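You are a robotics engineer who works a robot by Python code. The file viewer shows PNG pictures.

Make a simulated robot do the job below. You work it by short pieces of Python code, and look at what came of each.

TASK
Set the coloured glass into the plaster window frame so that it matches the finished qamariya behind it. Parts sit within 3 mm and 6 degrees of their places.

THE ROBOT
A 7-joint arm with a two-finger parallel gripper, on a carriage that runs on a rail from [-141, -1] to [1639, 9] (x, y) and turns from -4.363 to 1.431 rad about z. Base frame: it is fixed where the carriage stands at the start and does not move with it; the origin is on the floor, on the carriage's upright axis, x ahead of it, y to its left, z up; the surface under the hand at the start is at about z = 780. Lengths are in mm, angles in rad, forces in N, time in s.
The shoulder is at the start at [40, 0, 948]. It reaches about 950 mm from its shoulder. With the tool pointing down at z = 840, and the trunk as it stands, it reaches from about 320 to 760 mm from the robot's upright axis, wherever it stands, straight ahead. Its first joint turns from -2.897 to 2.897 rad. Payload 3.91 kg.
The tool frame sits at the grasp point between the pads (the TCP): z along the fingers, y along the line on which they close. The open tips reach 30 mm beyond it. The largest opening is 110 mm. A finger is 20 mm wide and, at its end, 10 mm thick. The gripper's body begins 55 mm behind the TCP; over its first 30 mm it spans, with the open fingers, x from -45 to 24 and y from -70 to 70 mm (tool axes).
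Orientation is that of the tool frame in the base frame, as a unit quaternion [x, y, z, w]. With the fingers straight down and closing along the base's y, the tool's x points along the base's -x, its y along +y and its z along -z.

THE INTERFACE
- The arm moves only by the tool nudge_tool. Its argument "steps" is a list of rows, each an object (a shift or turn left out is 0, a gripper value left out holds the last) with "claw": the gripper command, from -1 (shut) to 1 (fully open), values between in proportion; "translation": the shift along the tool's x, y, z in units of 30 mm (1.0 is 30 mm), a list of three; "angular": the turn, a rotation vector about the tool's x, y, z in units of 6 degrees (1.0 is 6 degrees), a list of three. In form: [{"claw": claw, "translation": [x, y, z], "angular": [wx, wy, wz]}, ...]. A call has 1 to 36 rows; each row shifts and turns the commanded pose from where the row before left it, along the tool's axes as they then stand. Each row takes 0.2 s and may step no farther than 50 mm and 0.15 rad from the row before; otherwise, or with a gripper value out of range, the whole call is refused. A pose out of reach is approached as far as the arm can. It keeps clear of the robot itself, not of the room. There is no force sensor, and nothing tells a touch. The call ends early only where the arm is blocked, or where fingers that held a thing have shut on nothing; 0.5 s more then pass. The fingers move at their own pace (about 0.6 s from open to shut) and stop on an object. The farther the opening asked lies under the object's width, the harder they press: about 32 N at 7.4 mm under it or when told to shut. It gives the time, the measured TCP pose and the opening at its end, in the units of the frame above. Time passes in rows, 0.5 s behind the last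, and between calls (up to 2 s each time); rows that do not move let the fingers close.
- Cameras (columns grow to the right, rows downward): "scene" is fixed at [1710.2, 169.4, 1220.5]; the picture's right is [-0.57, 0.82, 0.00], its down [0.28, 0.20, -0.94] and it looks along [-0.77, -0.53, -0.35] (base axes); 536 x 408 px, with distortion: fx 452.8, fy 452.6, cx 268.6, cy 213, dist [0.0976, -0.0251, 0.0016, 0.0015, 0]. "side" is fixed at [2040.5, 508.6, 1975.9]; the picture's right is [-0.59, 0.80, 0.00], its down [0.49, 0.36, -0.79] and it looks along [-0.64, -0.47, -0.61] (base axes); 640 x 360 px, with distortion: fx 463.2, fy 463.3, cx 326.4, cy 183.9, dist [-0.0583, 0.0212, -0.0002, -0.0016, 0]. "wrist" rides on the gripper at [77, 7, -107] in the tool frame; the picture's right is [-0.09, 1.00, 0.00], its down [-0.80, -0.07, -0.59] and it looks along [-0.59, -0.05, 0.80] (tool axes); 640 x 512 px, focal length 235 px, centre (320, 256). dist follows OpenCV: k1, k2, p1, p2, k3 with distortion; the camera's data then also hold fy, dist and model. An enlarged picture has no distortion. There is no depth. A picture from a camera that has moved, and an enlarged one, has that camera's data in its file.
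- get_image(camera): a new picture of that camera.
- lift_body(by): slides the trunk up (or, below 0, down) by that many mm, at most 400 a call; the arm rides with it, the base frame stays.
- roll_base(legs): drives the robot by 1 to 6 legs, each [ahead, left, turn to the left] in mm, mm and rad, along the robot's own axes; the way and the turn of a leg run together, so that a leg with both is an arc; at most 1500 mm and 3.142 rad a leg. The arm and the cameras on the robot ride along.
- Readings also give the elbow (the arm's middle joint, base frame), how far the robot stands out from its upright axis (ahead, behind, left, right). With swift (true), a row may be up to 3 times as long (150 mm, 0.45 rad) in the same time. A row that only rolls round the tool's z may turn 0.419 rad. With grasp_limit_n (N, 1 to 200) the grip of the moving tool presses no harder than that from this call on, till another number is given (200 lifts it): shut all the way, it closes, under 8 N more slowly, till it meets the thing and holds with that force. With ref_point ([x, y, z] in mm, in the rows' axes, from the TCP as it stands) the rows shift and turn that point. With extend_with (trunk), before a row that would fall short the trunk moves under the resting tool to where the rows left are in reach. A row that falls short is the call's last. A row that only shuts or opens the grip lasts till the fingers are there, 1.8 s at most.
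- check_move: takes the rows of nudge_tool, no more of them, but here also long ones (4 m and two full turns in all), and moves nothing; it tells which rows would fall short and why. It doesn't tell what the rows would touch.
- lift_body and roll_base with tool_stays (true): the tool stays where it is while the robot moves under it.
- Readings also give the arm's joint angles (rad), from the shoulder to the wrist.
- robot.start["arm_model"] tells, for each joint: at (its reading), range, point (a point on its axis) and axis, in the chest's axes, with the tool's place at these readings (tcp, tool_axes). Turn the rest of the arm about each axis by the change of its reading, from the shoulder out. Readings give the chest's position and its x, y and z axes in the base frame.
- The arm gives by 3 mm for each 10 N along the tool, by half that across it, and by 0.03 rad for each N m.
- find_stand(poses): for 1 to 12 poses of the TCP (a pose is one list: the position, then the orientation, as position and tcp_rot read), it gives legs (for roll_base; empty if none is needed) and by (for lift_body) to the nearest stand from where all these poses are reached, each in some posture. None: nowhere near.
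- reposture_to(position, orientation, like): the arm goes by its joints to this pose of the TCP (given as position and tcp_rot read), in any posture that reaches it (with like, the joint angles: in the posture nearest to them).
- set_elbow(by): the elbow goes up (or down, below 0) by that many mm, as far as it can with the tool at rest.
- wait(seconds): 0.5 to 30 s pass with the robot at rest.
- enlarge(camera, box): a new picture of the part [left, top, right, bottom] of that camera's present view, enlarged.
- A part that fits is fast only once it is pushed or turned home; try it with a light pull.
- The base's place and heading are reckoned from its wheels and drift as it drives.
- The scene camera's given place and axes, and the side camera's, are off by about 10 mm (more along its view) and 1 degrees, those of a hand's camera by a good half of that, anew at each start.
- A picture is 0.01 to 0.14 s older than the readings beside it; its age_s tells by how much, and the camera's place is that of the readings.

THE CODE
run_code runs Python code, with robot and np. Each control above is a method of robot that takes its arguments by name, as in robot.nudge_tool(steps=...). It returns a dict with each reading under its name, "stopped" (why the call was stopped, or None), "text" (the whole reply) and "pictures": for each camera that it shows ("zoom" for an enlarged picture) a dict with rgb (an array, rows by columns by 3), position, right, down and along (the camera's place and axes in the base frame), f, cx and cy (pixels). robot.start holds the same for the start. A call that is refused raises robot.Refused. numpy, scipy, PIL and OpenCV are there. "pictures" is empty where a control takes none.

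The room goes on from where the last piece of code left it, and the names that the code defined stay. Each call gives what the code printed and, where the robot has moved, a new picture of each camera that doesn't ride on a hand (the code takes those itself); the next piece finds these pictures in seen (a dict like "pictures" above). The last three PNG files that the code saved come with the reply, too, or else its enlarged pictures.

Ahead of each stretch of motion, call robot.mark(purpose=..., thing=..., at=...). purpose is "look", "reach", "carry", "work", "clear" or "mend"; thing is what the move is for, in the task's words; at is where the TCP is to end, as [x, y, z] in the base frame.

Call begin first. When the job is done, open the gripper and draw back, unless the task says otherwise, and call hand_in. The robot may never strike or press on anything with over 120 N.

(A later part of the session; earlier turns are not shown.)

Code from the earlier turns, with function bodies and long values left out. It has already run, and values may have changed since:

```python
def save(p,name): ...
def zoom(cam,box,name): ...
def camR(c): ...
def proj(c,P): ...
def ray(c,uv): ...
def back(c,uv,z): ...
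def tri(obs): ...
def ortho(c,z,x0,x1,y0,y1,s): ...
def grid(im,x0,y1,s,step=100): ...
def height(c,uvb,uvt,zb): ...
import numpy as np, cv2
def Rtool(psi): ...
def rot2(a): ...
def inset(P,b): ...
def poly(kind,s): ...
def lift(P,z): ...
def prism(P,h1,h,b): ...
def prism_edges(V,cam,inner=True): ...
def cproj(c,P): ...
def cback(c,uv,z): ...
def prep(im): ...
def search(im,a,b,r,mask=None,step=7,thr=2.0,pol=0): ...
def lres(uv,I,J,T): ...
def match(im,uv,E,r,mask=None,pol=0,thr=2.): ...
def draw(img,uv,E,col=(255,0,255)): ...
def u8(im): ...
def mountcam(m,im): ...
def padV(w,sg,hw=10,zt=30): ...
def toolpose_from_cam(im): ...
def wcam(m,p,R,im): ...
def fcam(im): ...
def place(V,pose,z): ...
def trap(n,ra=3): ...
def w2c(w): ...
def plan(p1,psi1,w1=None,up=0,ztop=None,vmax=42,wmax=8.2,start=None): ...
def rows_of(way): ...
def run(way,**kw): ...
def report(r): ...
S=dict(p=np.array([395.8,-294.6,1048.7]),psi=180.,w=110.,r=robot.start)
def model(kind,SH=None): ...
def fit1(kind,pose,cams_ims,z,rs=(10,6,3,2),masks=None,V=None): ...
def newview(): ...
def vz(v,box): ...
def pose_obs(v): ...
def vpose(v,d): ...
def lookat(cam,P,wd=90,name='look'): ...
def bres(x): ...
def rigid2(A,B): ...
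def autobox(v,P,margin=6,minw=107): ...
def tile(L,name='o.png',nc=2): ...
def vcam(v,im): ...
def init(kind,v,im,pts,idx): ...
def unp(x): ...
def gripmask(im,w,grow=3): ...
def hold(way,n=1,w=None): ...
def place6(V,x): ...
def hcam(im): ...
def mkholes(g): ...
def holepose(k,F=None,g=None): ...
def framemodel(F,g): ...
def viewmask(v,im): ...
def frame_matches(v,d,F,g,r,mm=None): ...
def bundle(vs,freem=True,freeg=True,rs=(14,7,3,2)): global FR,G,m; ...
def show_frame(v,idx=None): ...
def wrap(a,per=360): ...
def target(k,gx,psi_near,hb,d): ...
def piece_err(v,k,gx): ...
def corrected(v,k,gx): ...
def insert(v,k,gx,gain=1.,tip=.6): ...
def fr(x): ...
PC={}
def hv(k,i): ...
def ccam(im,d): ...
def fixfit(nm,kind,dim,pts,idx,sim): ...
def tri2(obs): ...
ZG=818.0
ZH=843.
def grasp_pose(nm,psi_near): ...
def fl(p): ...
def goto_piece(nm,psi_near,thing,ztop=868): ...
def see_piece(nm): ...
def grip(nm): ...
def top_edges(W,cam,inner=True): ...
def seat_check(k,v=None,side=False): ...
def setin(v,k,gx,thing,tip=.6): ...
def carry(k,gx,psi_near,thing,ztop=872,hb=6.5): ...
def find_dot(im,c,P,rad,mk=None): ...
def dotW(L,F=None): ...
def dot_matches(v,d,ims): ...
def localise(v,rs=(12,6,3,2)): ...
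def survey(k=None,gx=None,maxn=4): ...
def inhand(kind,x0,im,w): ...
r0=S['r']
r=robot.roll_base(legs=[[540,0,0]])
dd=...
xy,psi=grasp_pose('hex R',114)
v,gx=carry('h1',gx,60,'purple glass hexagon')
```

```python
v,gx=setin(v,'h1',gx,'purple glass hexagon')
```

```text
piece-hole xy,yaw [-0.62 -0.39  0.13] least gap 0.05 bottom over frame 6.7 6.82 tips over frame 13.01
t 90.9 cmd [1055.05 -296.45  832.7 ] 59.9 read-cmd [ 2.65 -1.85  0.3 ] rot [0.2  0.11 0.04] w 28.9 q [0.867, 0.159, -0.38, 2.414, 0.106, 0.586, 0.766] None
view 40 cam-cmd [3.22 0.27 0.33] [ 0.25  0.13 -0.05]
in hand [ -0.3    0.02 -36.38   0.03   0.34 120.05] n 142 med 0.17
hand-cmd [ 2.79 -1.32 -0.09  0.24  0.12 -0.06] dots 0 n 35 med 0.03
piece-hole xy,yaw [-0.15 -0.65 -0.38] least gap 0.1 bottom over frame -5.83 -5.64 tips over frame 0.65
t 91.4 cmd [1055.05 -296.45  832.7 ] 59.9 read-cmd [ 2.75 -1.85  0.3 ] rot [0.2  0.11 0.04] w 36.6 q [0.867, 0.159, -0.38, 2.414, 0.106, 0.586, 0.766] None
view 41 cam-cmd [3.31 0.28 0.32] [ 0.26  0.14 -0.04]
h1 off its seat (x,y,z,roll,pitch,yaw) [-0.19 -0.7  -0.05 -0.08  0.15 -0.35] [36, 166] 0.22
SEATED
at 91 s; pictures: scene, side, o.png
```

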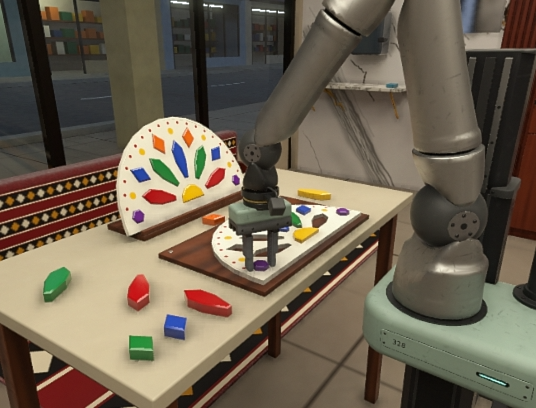

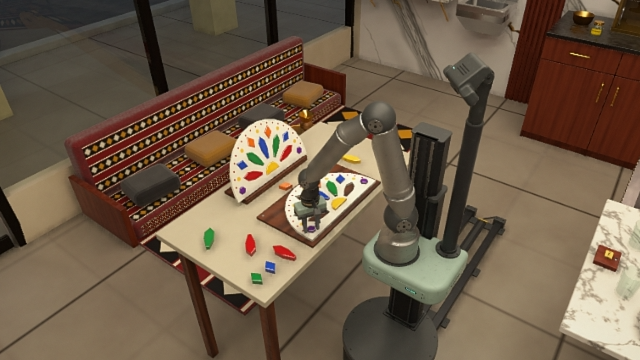

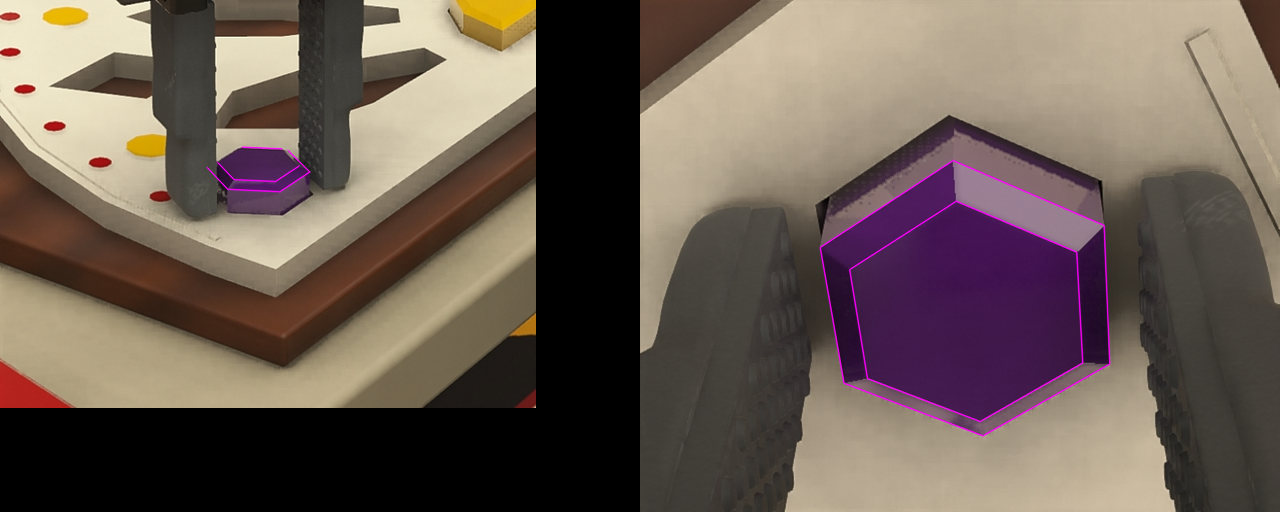

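```python
S['d']=np.array([3.0,-.4,-.3,0,0,.15])
v=goto_piece('blue dia R',39,'blue glass diamond')
```

```text
t 94.3 cmd [1277.4  -303.41  843.3 ] 38.5 read-cmd [ 3.3  -1.09  0.2 ] rot [-0.04  0.11  0.1 ] w 46.9 q [0.56, 0.4, -0.225, 2.0, 0.122, 0.757, 1.609] None
view 42 cam-cmd [ 4.45  0.57 -0.51] [-0.1   0.28  0.17]
blue dia R seen [1280.29 -304.14 -106.77  781.61] change [-0.11 -0.33 -0.05  0.15] n 136 med 0.12
at 94 s; pictures: scene, side, o.png
```

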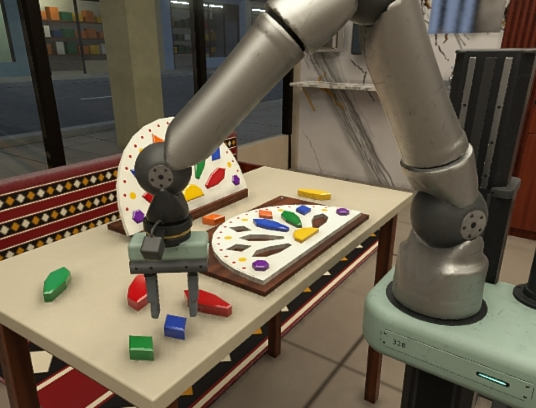

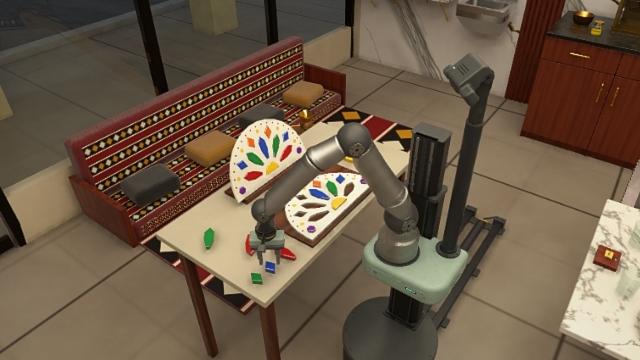

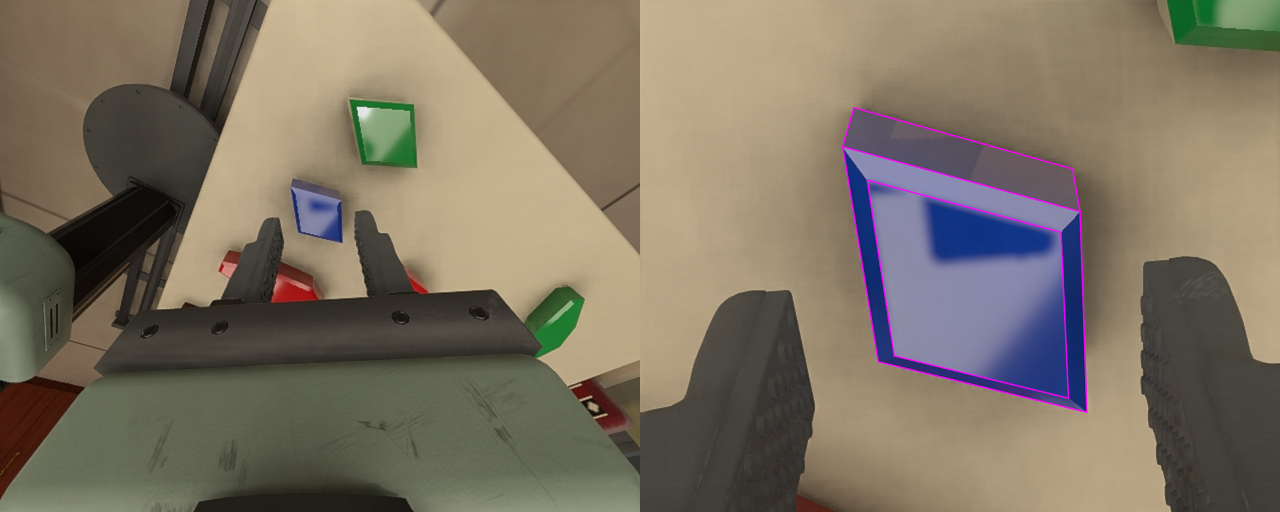

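```python
gx=grip('blue dia R')
S['d']=np.array([3.0,-1.1,-.4,0,0,.15])
v,gx=carry('d3',gx,110,'blue glass diamond')
```

```text
t 96.0 cmd [1277.29 -303.74  818.39] 38.5 read-cmd [ 3.21 -0.36 -0.39] rot [0.03 0.25 0.3 ] w 32.7 q [0.569, 0.445, -0.218, 2.018, 0.141, 0.695, 1.59] None
view 43 cam-cmd [ 3.78  1.15 -0.92] [-0.07  0.19  0.31]
in hand [   0.45   -0.05  -35.98   -0.11   -0.19 -145.46] n 121 med 0.1
t 99.6 cmd [1008.36 -387.53  844.84] 109.6 read-cmd [ 3.64 -2.27  0.06] rot [-0.03  0.16  0.23] w 32.4 q [1.204, 0.288, -0.236, 2.173, 0.101, 0.695, -0.281] None
view 44 cam-cmd [3.61 0.13 0.41] [0.16 0.12 0.09]
in hand [   0.46    0.    -36.     -0.03   -0.3  -145.51] n 122 med 0.16
hand-cmd [ 3.38 -2.27 -0.55  0.11  0.14  0.16] dots 13 n 467 med 0.05
piece-hole xy,yaw [ 0.24 -1.11 -0.03] least gap -0.32 bottom over frame 6.12 6.53 tips over frame 12.32
at 100 s; pictures: scene, side, o.png
```

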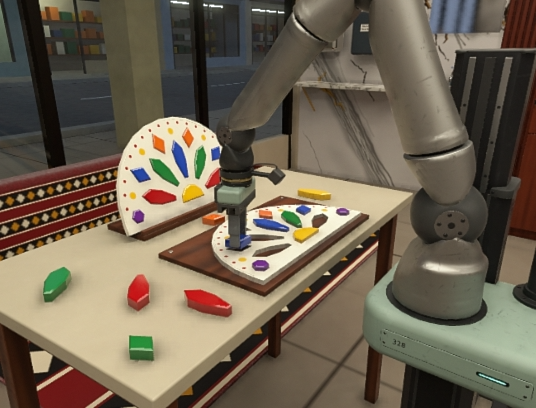

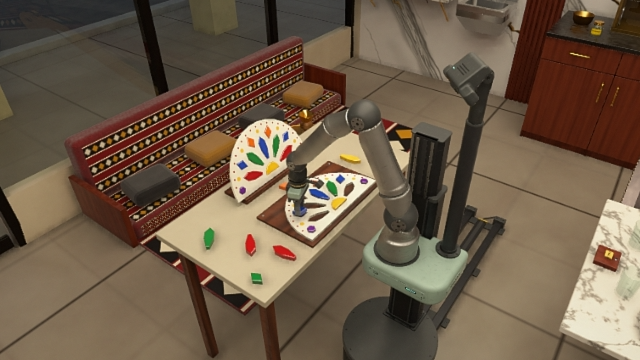

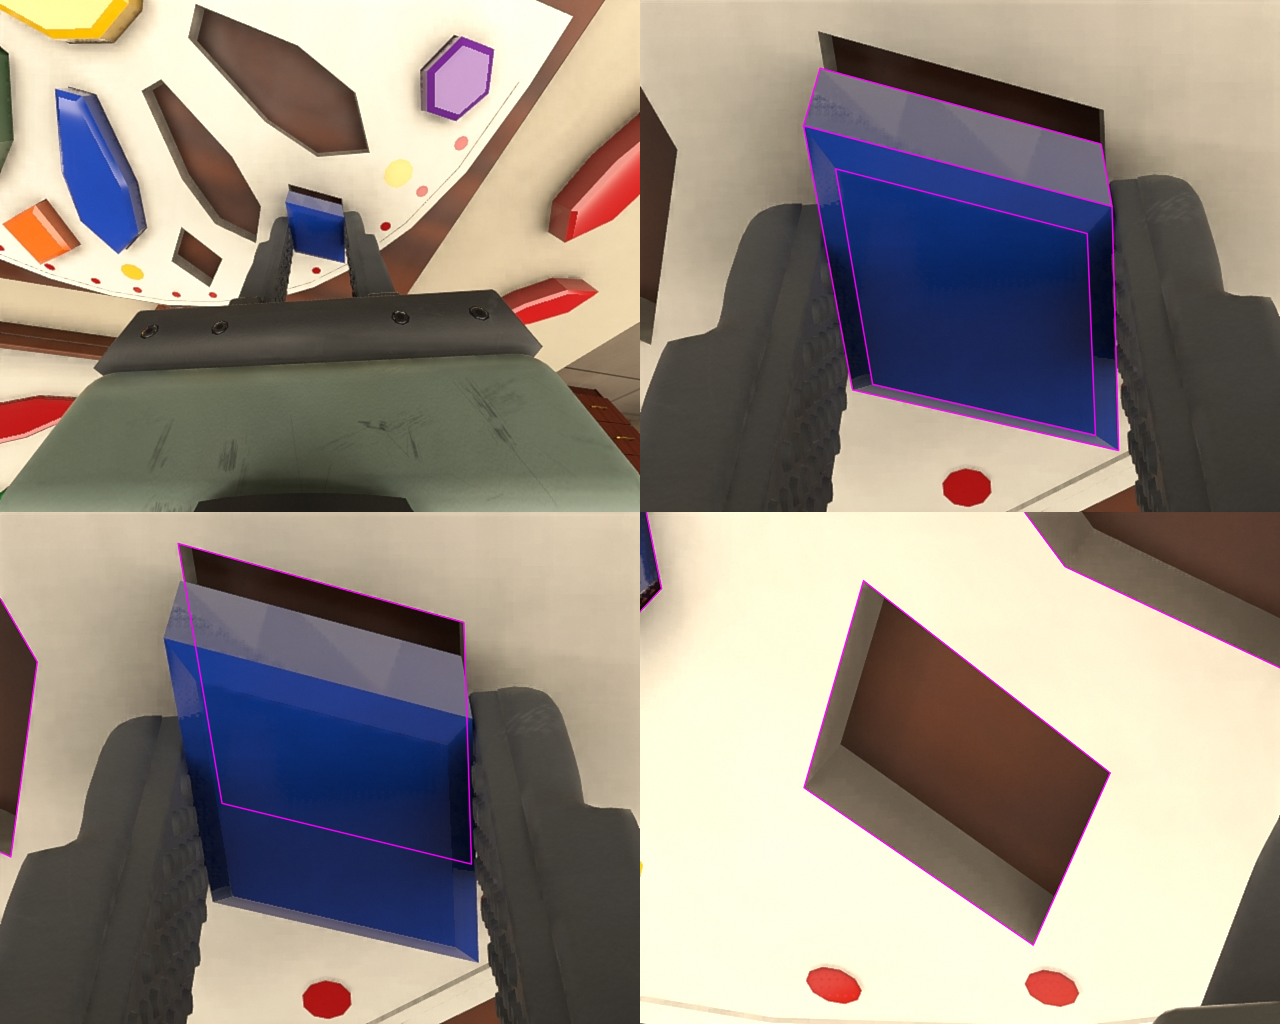

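```python
v,gx=setin(v,'d3',gx,'blue glass diamond')
```

```text
piece-hole xy,yaw [ 0.24 -1.11 -0.03] least gap -0.32 bottom over frame 6.12 6.53 tips over frame 12.32
t 100.8 cmd [1008.23 -386.87  833.11] 109.6 read-cmd [ 4.47 -1.43  0.19] rot [0.13 0.19 0.2 ] w 32.4 q [1.208, 0.307, -0.232, 2.185, 0.112, 0.661, -0.288] None
view 45 cam-cmd [4.15 0.21 0.02] [0.18 0.07 0.07]
in hand [   0.4     0.01  -36.04    0.01   -0.21 -145.45] n 94 med 0.14
hand-cmd [ 3.83 -1.12 -0.39  0.14  0.13  0.1 ] dots 13 n 403 med 0.07
piece-hole xy,yaw [0.57 0.66 0.  ] least gap 0.04 bottom over frame -5.45 -5.08 tips over frame 0.77
t 101.4 cmd [1008.23 -386.87  833.11] 109.6 read-cmd [ 4.07 -1.63  0.19] rot [-0.03  0.16  0.2 ] w 40.1 q [1.208, 0.309, -0.232, 2.185, 0.112, 0.661, -0.29] None
view 46 cam-cmd [ 3.65 -0.01  0.03] [0.18 0.06 0.05]
d3 off its seat (x,y,z,roll,pitch,yaw) [ 0.5   0.82  0.15  0.12  0.19 -0.05] [31, 112] 0.17
SEATED
at 101 s; pictures: scene, side, o.png
```

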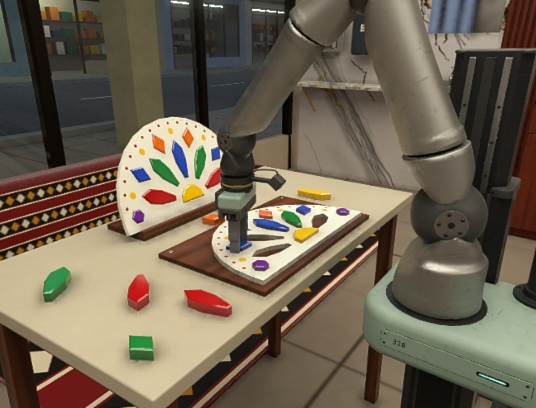

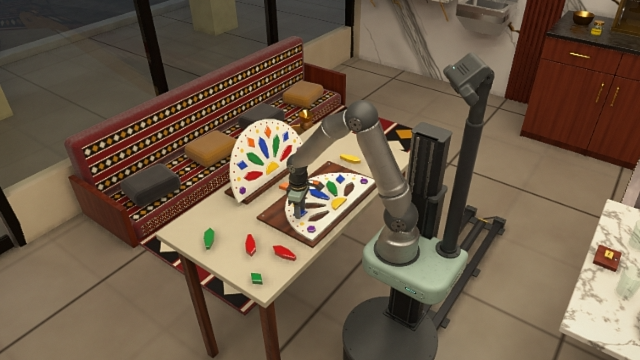

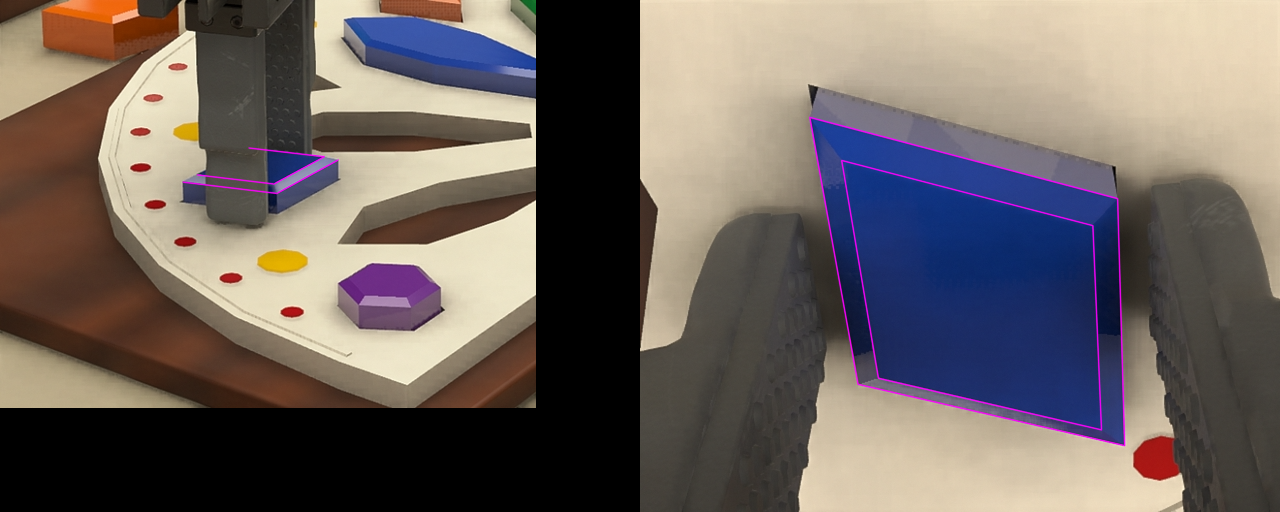

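```python
S['d']=np.array([3.1,-.6,-.4,0,0,.15])
v=goto_piece('red B',92,'red glass petal')
```

```text
t 104.0 cmd [1196.91 -314.72  843.4 ] 92.4 read-cmd [ 3.39  0.02 -0.7 ] rot [0.4  0.09 0.4 ] w 50.3 q [0.81, 0.3, -0.11, 2.147, 0.054, 0.703, 0.569] None
view 47 cam-cmd [ 4.14  1.15 -0.26] [0.35 0.15 0.34]
red B seen [1199.19 -322.17  -87.52  781.15] change [-1.1  -0.36 -0.02 -0.31] n 161 med 0.11
at 104 s; pictures: scene, side, o.png
```

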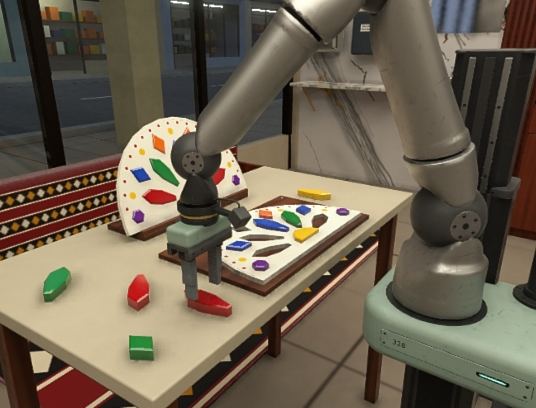

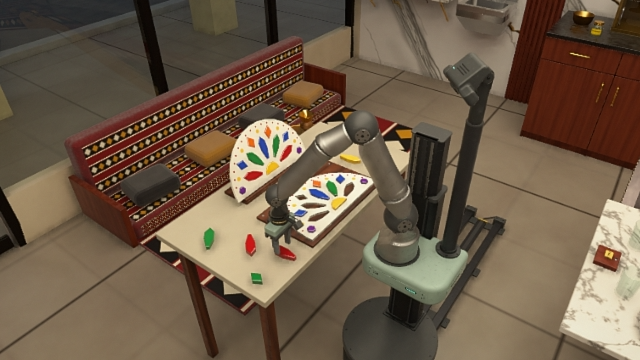

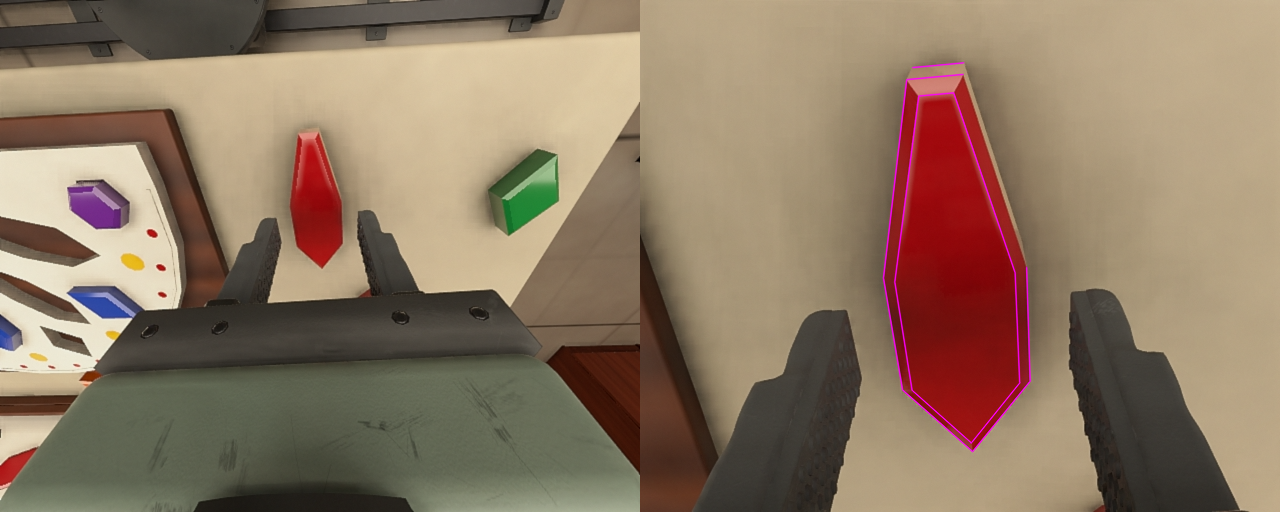

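```python
gx=grip('red B')
S['d']=np.array([3.0,-2.2,-.4,0,0,.15])
v,gx=carry('p0',gx,18,'red glass petal',ztop=876)
```

```text
t 105.8 cmd [1195.81 -315.08  818.21] 92.1 read-cmd [ 3.79 -1.32 -0.91] rot [0.32 0.01 0.15] w 36.0 q [0.817, 0.353, -0.108, 2.164, 0.068, 0.635, 0.559] None
view 48 cam-cmd [ 3.68  0.74 -1.82] [0.46 0.12 0.12]
in hand [  -6.17    0.02  -36.36   -0.09    0.38 -180.1 ] n 149 med 0.09
t 109.7 cmd [ 762.86 -323.79  845.22] 18.2 read-cmd [ 3.54 -1.41  0.58] rot [0.06 0.36 0.44] w 36.0 q [1.496, 0.283, -0.646, 2.239, 0.258, 0.688, 0.496] None
view 49 cam-cmd [ 4.96  0.53 -0.17] [0.06 0.28 0.36]
in hand [  -6.05    0.01  -36.11    0.01    0.14 -180.12] n 148 med 0.15
hand-cmd [ 2.92 -1.42  0.51  0.04  0.28  0.35] dots 9 n 78 med 0.09
piece-hole xy,yaw [-0.13  0.81  0.18] least gap -0.19 bottom over frame 7.25 7.96 tips over frame 13.77
at 110 s; pictures: scene, side, o.png
```

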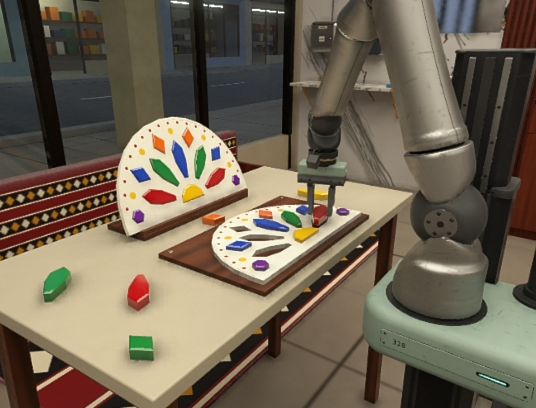

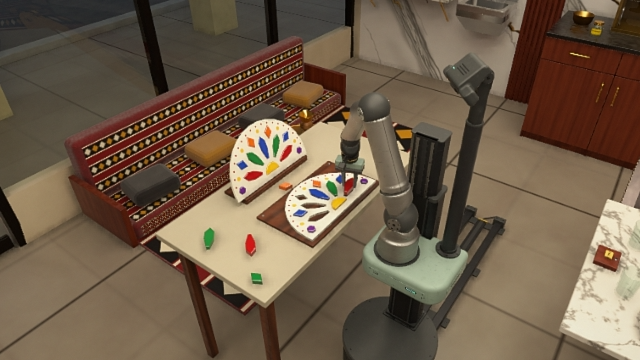

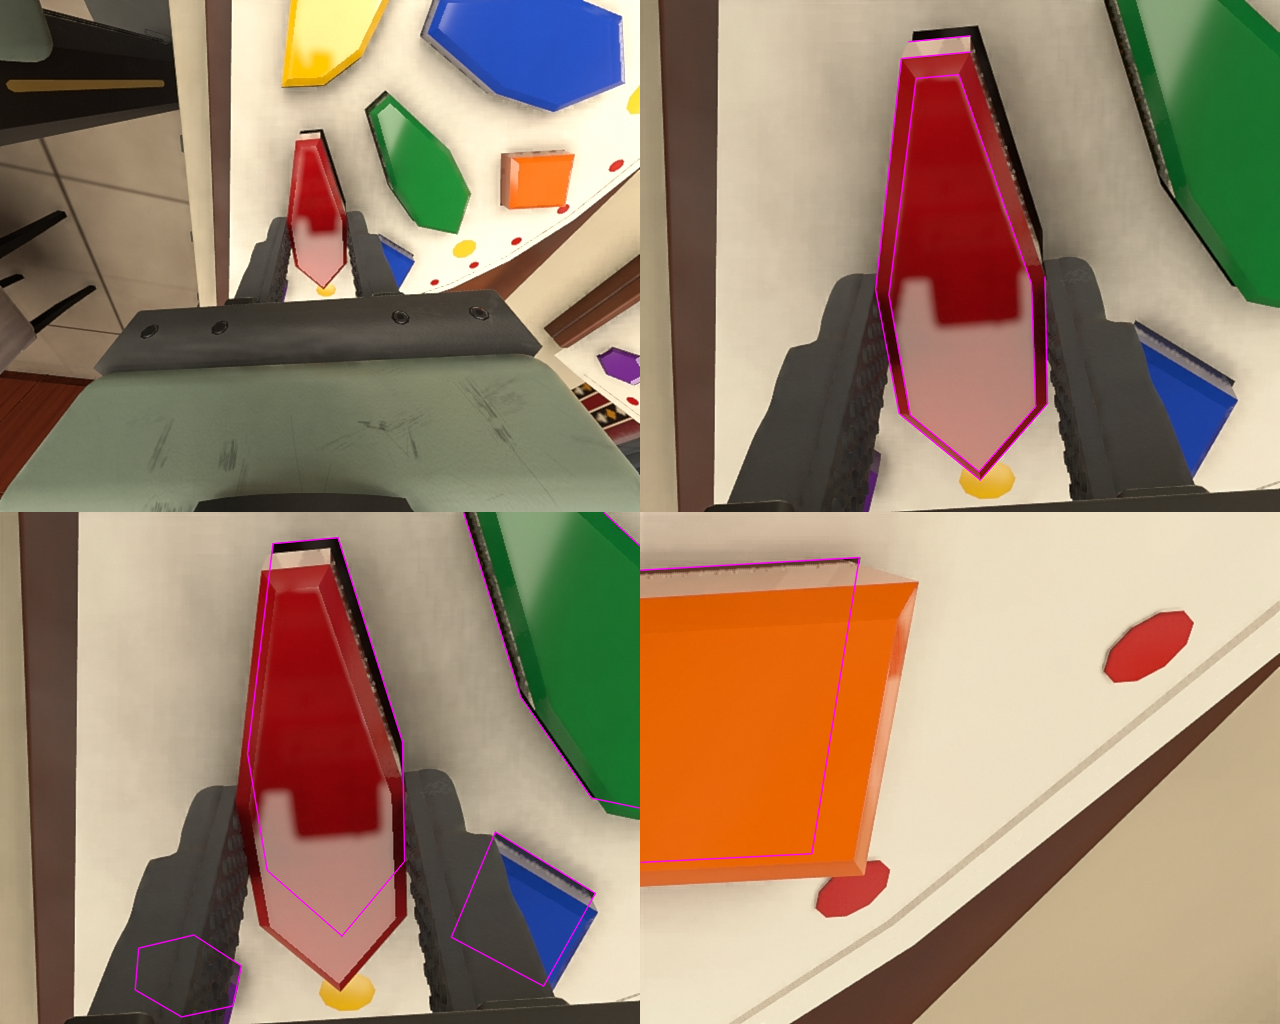

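```python
v,gx=setin(v,'p0',gx,'red glass petal',tip=1.0)
```

```text
piece-hole xy,yaw [-0.13  0.81  0.18] least gap -0.19 bottom over frame 7.25 7.96 tips over frame 13.77
t 111.3 cmd [ 762.94 -324.24  832.45] 18.0 read-cmd [ 3.46 -2.46  0.45] rot [0.17 0.38 0.15] w 36.0 q [1.513, 0.314, -0.63, 2.246, 0.293, 0.658, 0.475] None
view 50 cam-cmd [ 3.81 -1.39  0.01] [ 0.11  0.22 -0.03]
in hand [  -5.9     0.01  -35.92    0.07   -0.03 -180.08] n 141 med 0.12
hand-cmd [ 2.89 -2.18  0.79  0.06  0.25  0.  ] dots 6 n 37 med 0.06
piece-hole xy,yaw [ 0.06 -0.29 -0.3 ] least gap 0.23 bottom over frame -4.84 -4.49 tips over frame 1.27
t 111.9 cmd [ 762.94 -324.24  832.45] 18.0 read-cmd [ 3.46 -2.36  0.55] rot [0.17 0.38 0.15] w 42.7 q [1.513, 0.314, -0.63, 2.246, 0.293, 0.658, 0.475] None
view 51 cam-cmd [ 3.81 -1.29  0.01] [ 0.11  0.23 -0.02]
p0 off its seat (x,y,z,roll,pitch,yaw) [-0.34 -0.26  0.49 -0.47  0.23 -0.67] [45, 159] 0.19
SEATED
at 112 s; pictures: scene, side, o.png
```

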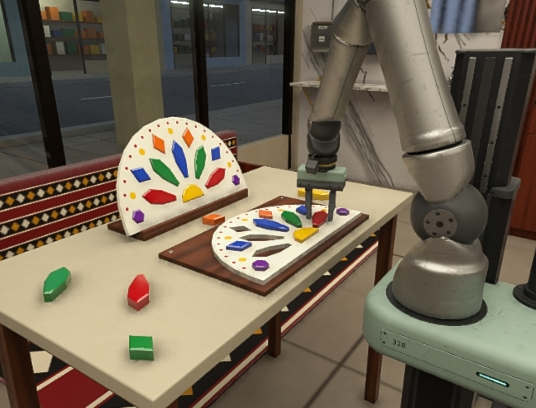

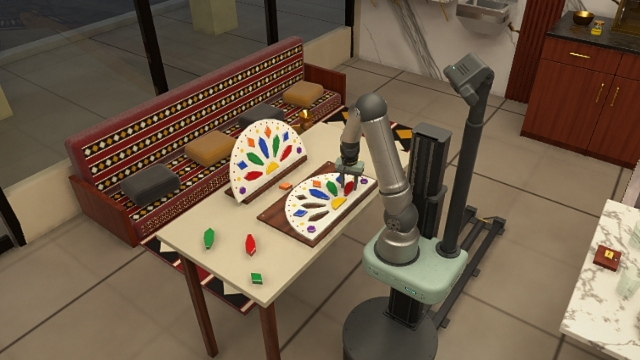

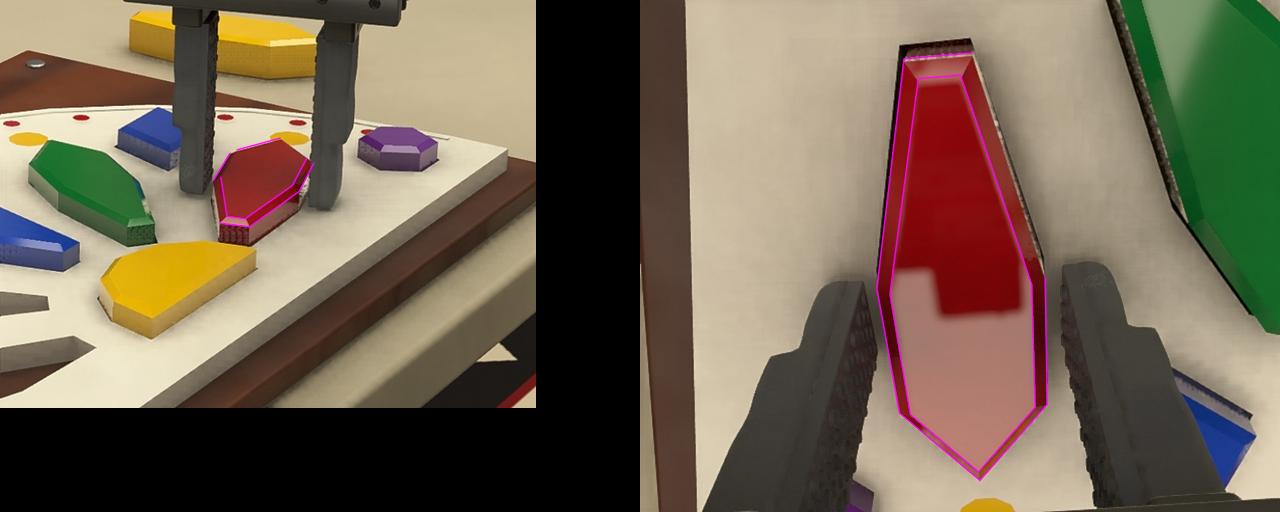

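```python
S['d']=np.array([3.8,-1.8,-.5,0,0,.15])
v=goto_piece('orange M',100,'orange glass diamond')
```

```text
t 115.6 cmd [ 893.29 -558.25  843.5 ] 99.9 read-cmd [ 4.61 -1.75 -0.9 ] rot [0.15 0.18 0.4 ] w 46.4 q [1.489, 0.646, -0.246, 1.576, 0.176, 0.944, -0.4] None
view 52 cam-cmd [ 5.14 -0.6  -1.48] [0.18 0.32 0.37]
orange M seen [ 896.1  -560.12  -45.49  781.31] change [-0.99 -0.07 -0.13 -0.15] n 135 med 0.1
at 116 s; pictures: scene, side, o.png
```

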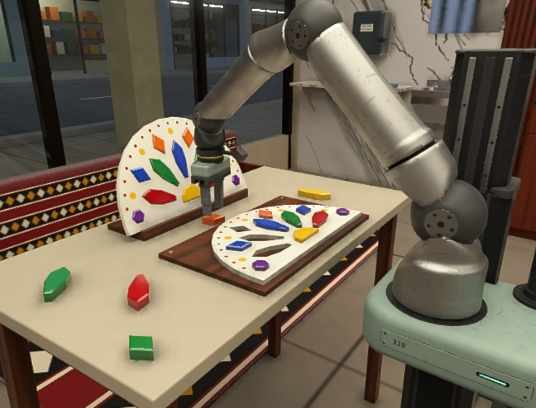

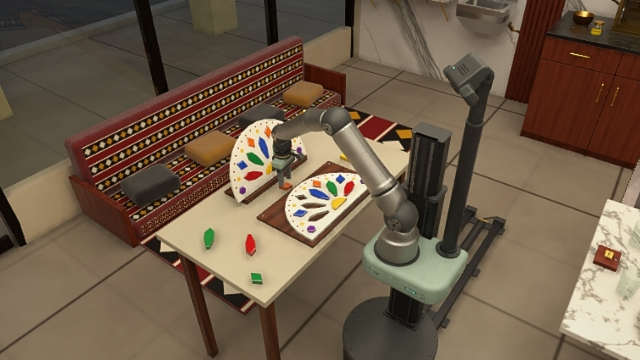

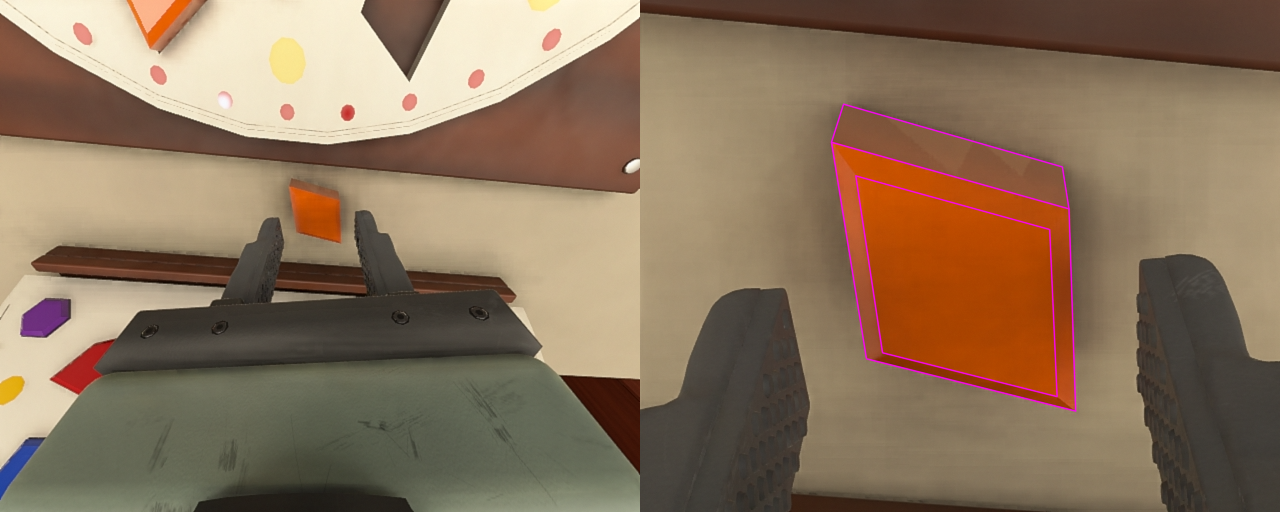

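```python
gx=grip('orange M')
S['d']=np.array([3.9,-1.6,-.4,0,0,.2])
v,gx=carry('d2',gx,74,'orange glass diamond',ztop=866)
```

```text
t 117.6 cmd [ 892.3  -558.32  818.41] 99.5 read-cmd [ 4.8  -1.08  0.39] rot [0.31 0.19 0.28] w 32.5 q [1.496, 0.684, -0.241, 1.588, 0.188, 0.897, -0.401] None
view 53 cam-cmd [ 4.34  0.32 -0.53] [0.3  0.26 0.12]
in hand [   0.38   -0.03  -36.39   -0.17    0.28 -145.62] n 115 med 0.07
t 119.9 cmd [ 923.48 -448.33  845.26] 73.7 read-cmd [ 5.92 -1.67  0.14] rot [0.21 0.3  0.39] w 32.0 q [1.332, 0.41, -0.342, 1.99, 0.187, 0.775, 0.068] None
view 54 cam-cmd [ 5.73 -0.41  0.93] [0.16 0.16 0.32]
in hand [   0.45   -0.02  -36.38   -0.1     0.15 -145.67] n 119 med 0.09
hand-cmd [ 4.39 -1.56 -0.09  0.11  0.18  0.39] dots 14 n 204 med 0.07
piece-hole xy,yaw [0.38 0.18 0.14] least gap 0.4 bottom over frame 6.77 6.87 tips over frame 13.2
at 120 s; pictures: scene, side, o.png
```

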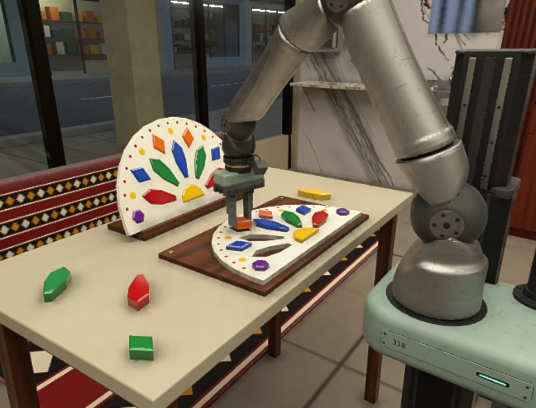

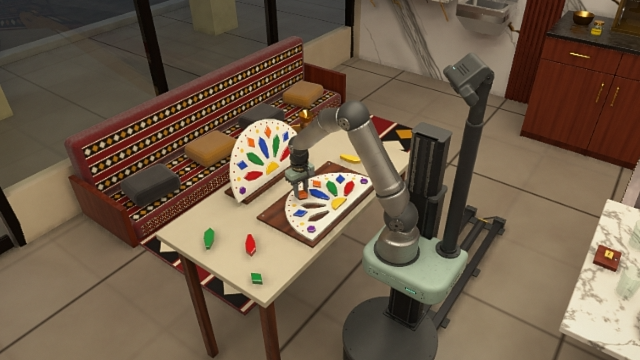

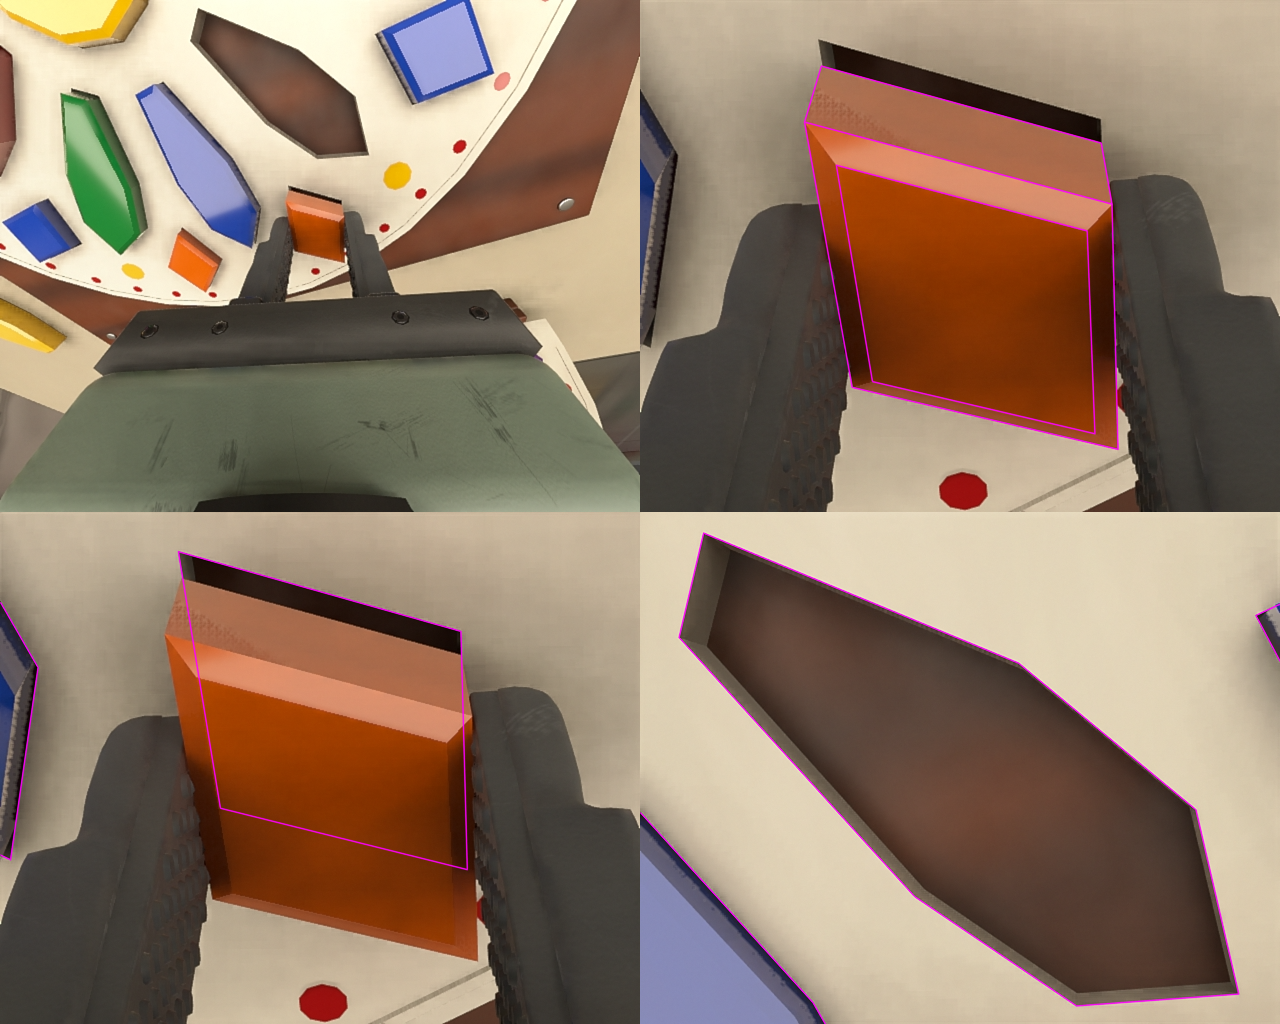

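```python
v,gx=setin(v,'d2',gx,'orange glass diamond',tip=.9)
```

```text
piece-hole xy,yaw [0.38 0.18 0.14] least gap 0.4 bottom over frame 6.77 6.87 tips over frame 13.2
t 121.2 cmd [ 923.27 -448.43  832.95] 73.5 read-cmd [ 5.03 -2.57  0.65] rot [0.18 0.14 0.05] w 32.0 q [1.337, 0.433, -0.339, 1.997, 0.201, 0.745, 0.063] None
view 55 cam-cmd [ 4.14 -0.34 -0.2 ] [0.14 0.28 0.07]
in hand [   0.37   -0.02  -36.46   -0.13    0.27 -145.59] n 93 med 0.14
hand-cmd [ 4.02 -2.02 -0.08  0.11  0.16  0.08] dots 13 n 184 med 0.07
piece-hole xy,yaw [-0.2  -0.46 -0.22] least gap 0.21 bottom over frame -5.62 -5.47 tips over frame 0.91
t 121.8 cmd [ 923.27 -448.43  832.95] 73.5 read-cmd [ 4.93 -2.47  0.65] rot [0.18 0.14 0.05] w 40.4 q [1.337, 0.433, -0.339, 1.997, 0.201, 0.745, 0.063] None
view 56 cam-cmd [ 4.14 -0.25 -0.09] [0.14 0.28 0.07]
d2 off its seat (x,y,z,roll,pitch,yaw) [-0.28 -0.57  0.06  0.    0.07  0.21] [34, 112] 0.1
SEATED
at 122 s; pictures: scene, side, o.png
```

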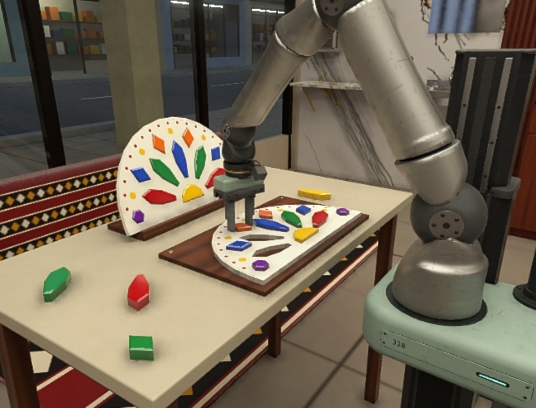

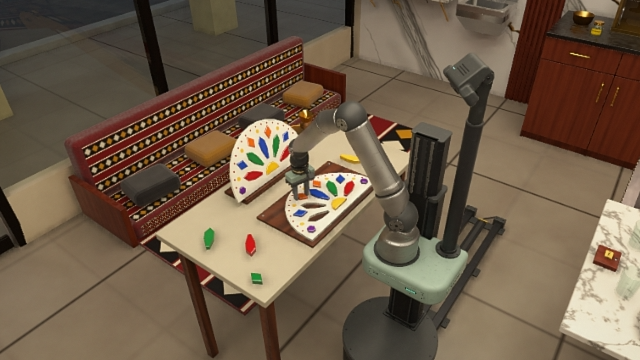

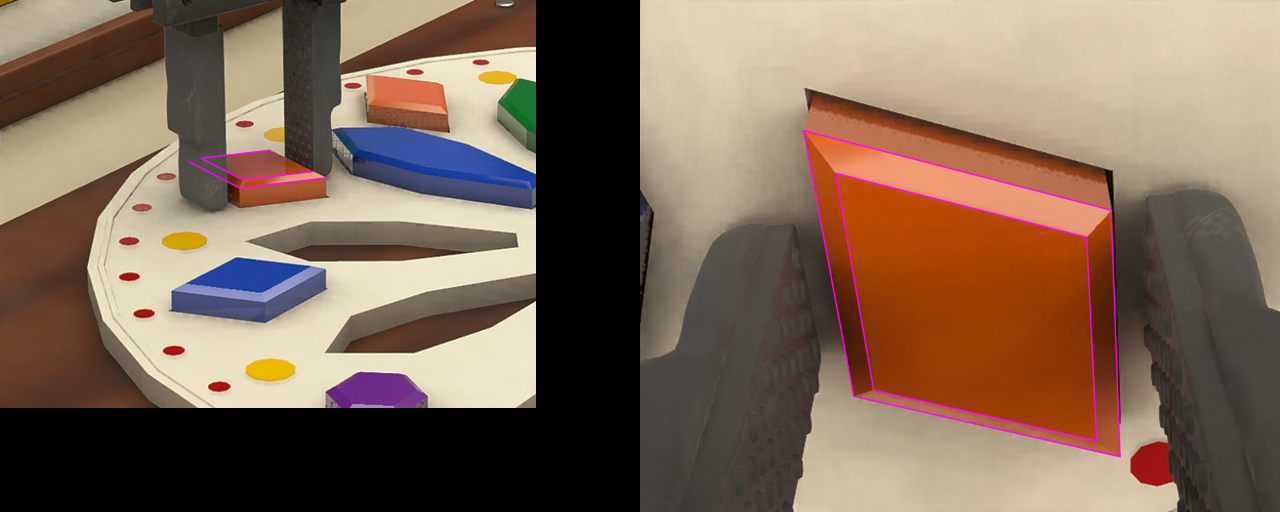

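```python
S['d']=np.array([4.0,-.4,-.3,0,0,.2])
v=goto_piece('red A',47,'red glass petal')
```

```text
t 125.1 cmd [1240.25 -431.98  843.3 ] 46.7 read-cmd [ 4.45  0.38 -0.5 ] rot [0.27 0.24 0.33] w 50.5 q [0.728, 0.569, -0.333, 1.731, 0.227, 0.885, 1.166] None
view 57 cam-cmd [ 5.33  2.48 -0.94] [0.29 0.31 0.36]
red A seen [1248.41 -427.99   46.98  781.3 ] change [-0.28 -0.36  0.08 -0.16] n 172 med 0.13
at 125 s; pictures: scene, side, o.png
```

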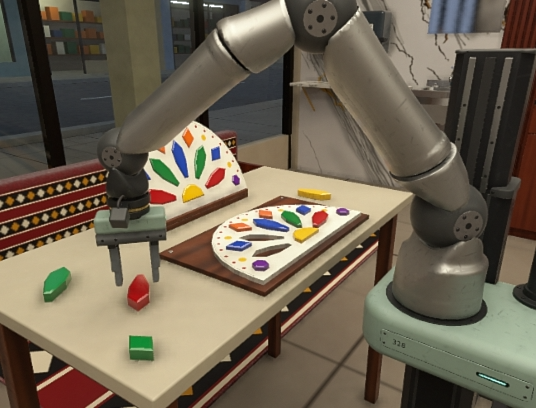

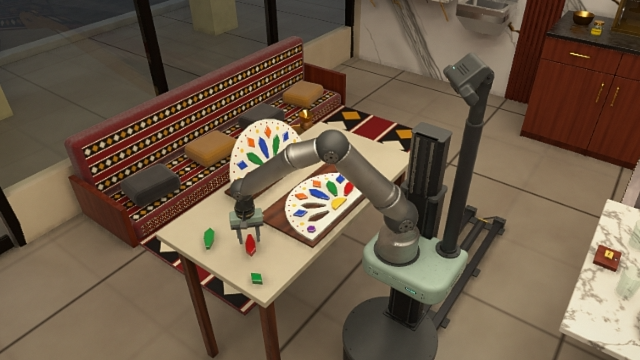

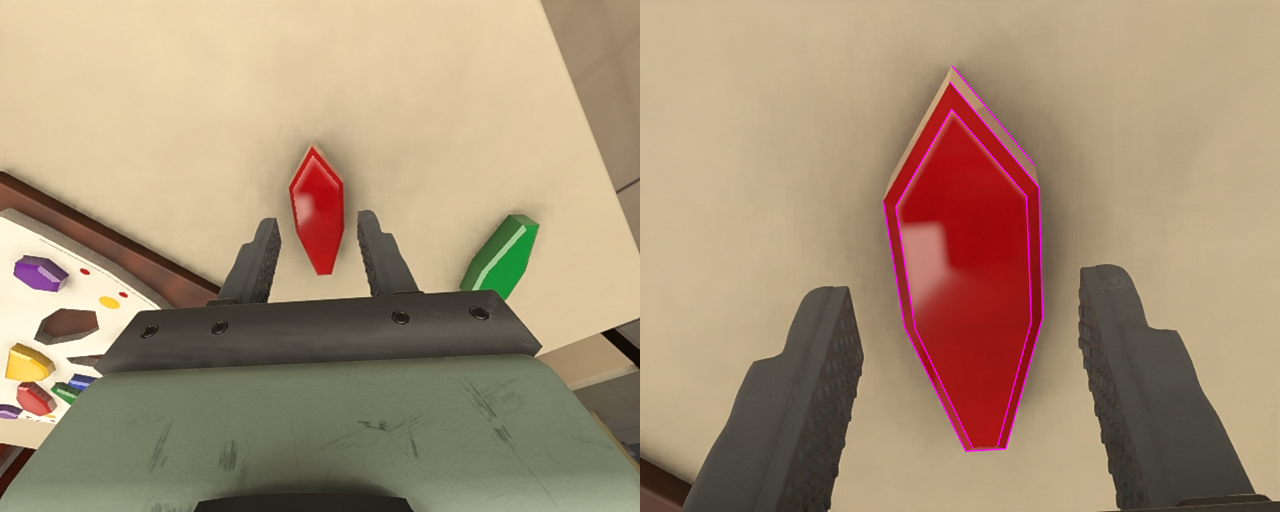

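```python
gx=grip('red A')
S['d']=np.array([3.5,-1.3,-.1,0,0,.2])
v,gx=carry('p4',gx,-18,'red glass petal',ztop=875)
```

```text
t 126.9 cmd [1239.98 -432.35  818.21] 46.6 read-cmd [ 3.22  0.25 -0.81] rot [0.27 0.24 0.5 ] w 35.9 q [0.738, 0.609, -0.323, 1.745, 0.244, 0.834, 1.147] None
view 58 cam-cmd [ 3.99  1.44 -1.05] [0.28 0.21 0.42]
in hand [  7.11  -0.05 -36.39  -0.28  -0.01  -0.19] n 153 med 0.12
t 130.4 cmd [ 979.89 -323.43  844.95] -17.8 read-cmd [ 4.11 -2.07 -0.35] rot [0.38 0.17 0.16] w 35.9 q [0.756, 0.188, -0.761, 2.374, 0.211, 0.646, 1.77] None
view 59 cam-cmd [ 4.28 -1.12 -0.63] [0.17 0.18 0.27]
in hand [  7.18  -0.09 -36.17  -0.28  -0.23  -0.25] n 150 med 0.26
hand-cmd [ 3.03 -1.35  0.07  0.21  0.23  0.23] dots 19 n 229 med 0.08
piece-hole xy,yaw [-0.56  0.02 -0.03] least gap 0.26 bottom over frame 6.78 6.91 tips over frame 13.05
at 130 s; pictures: scene, side, o.png
```

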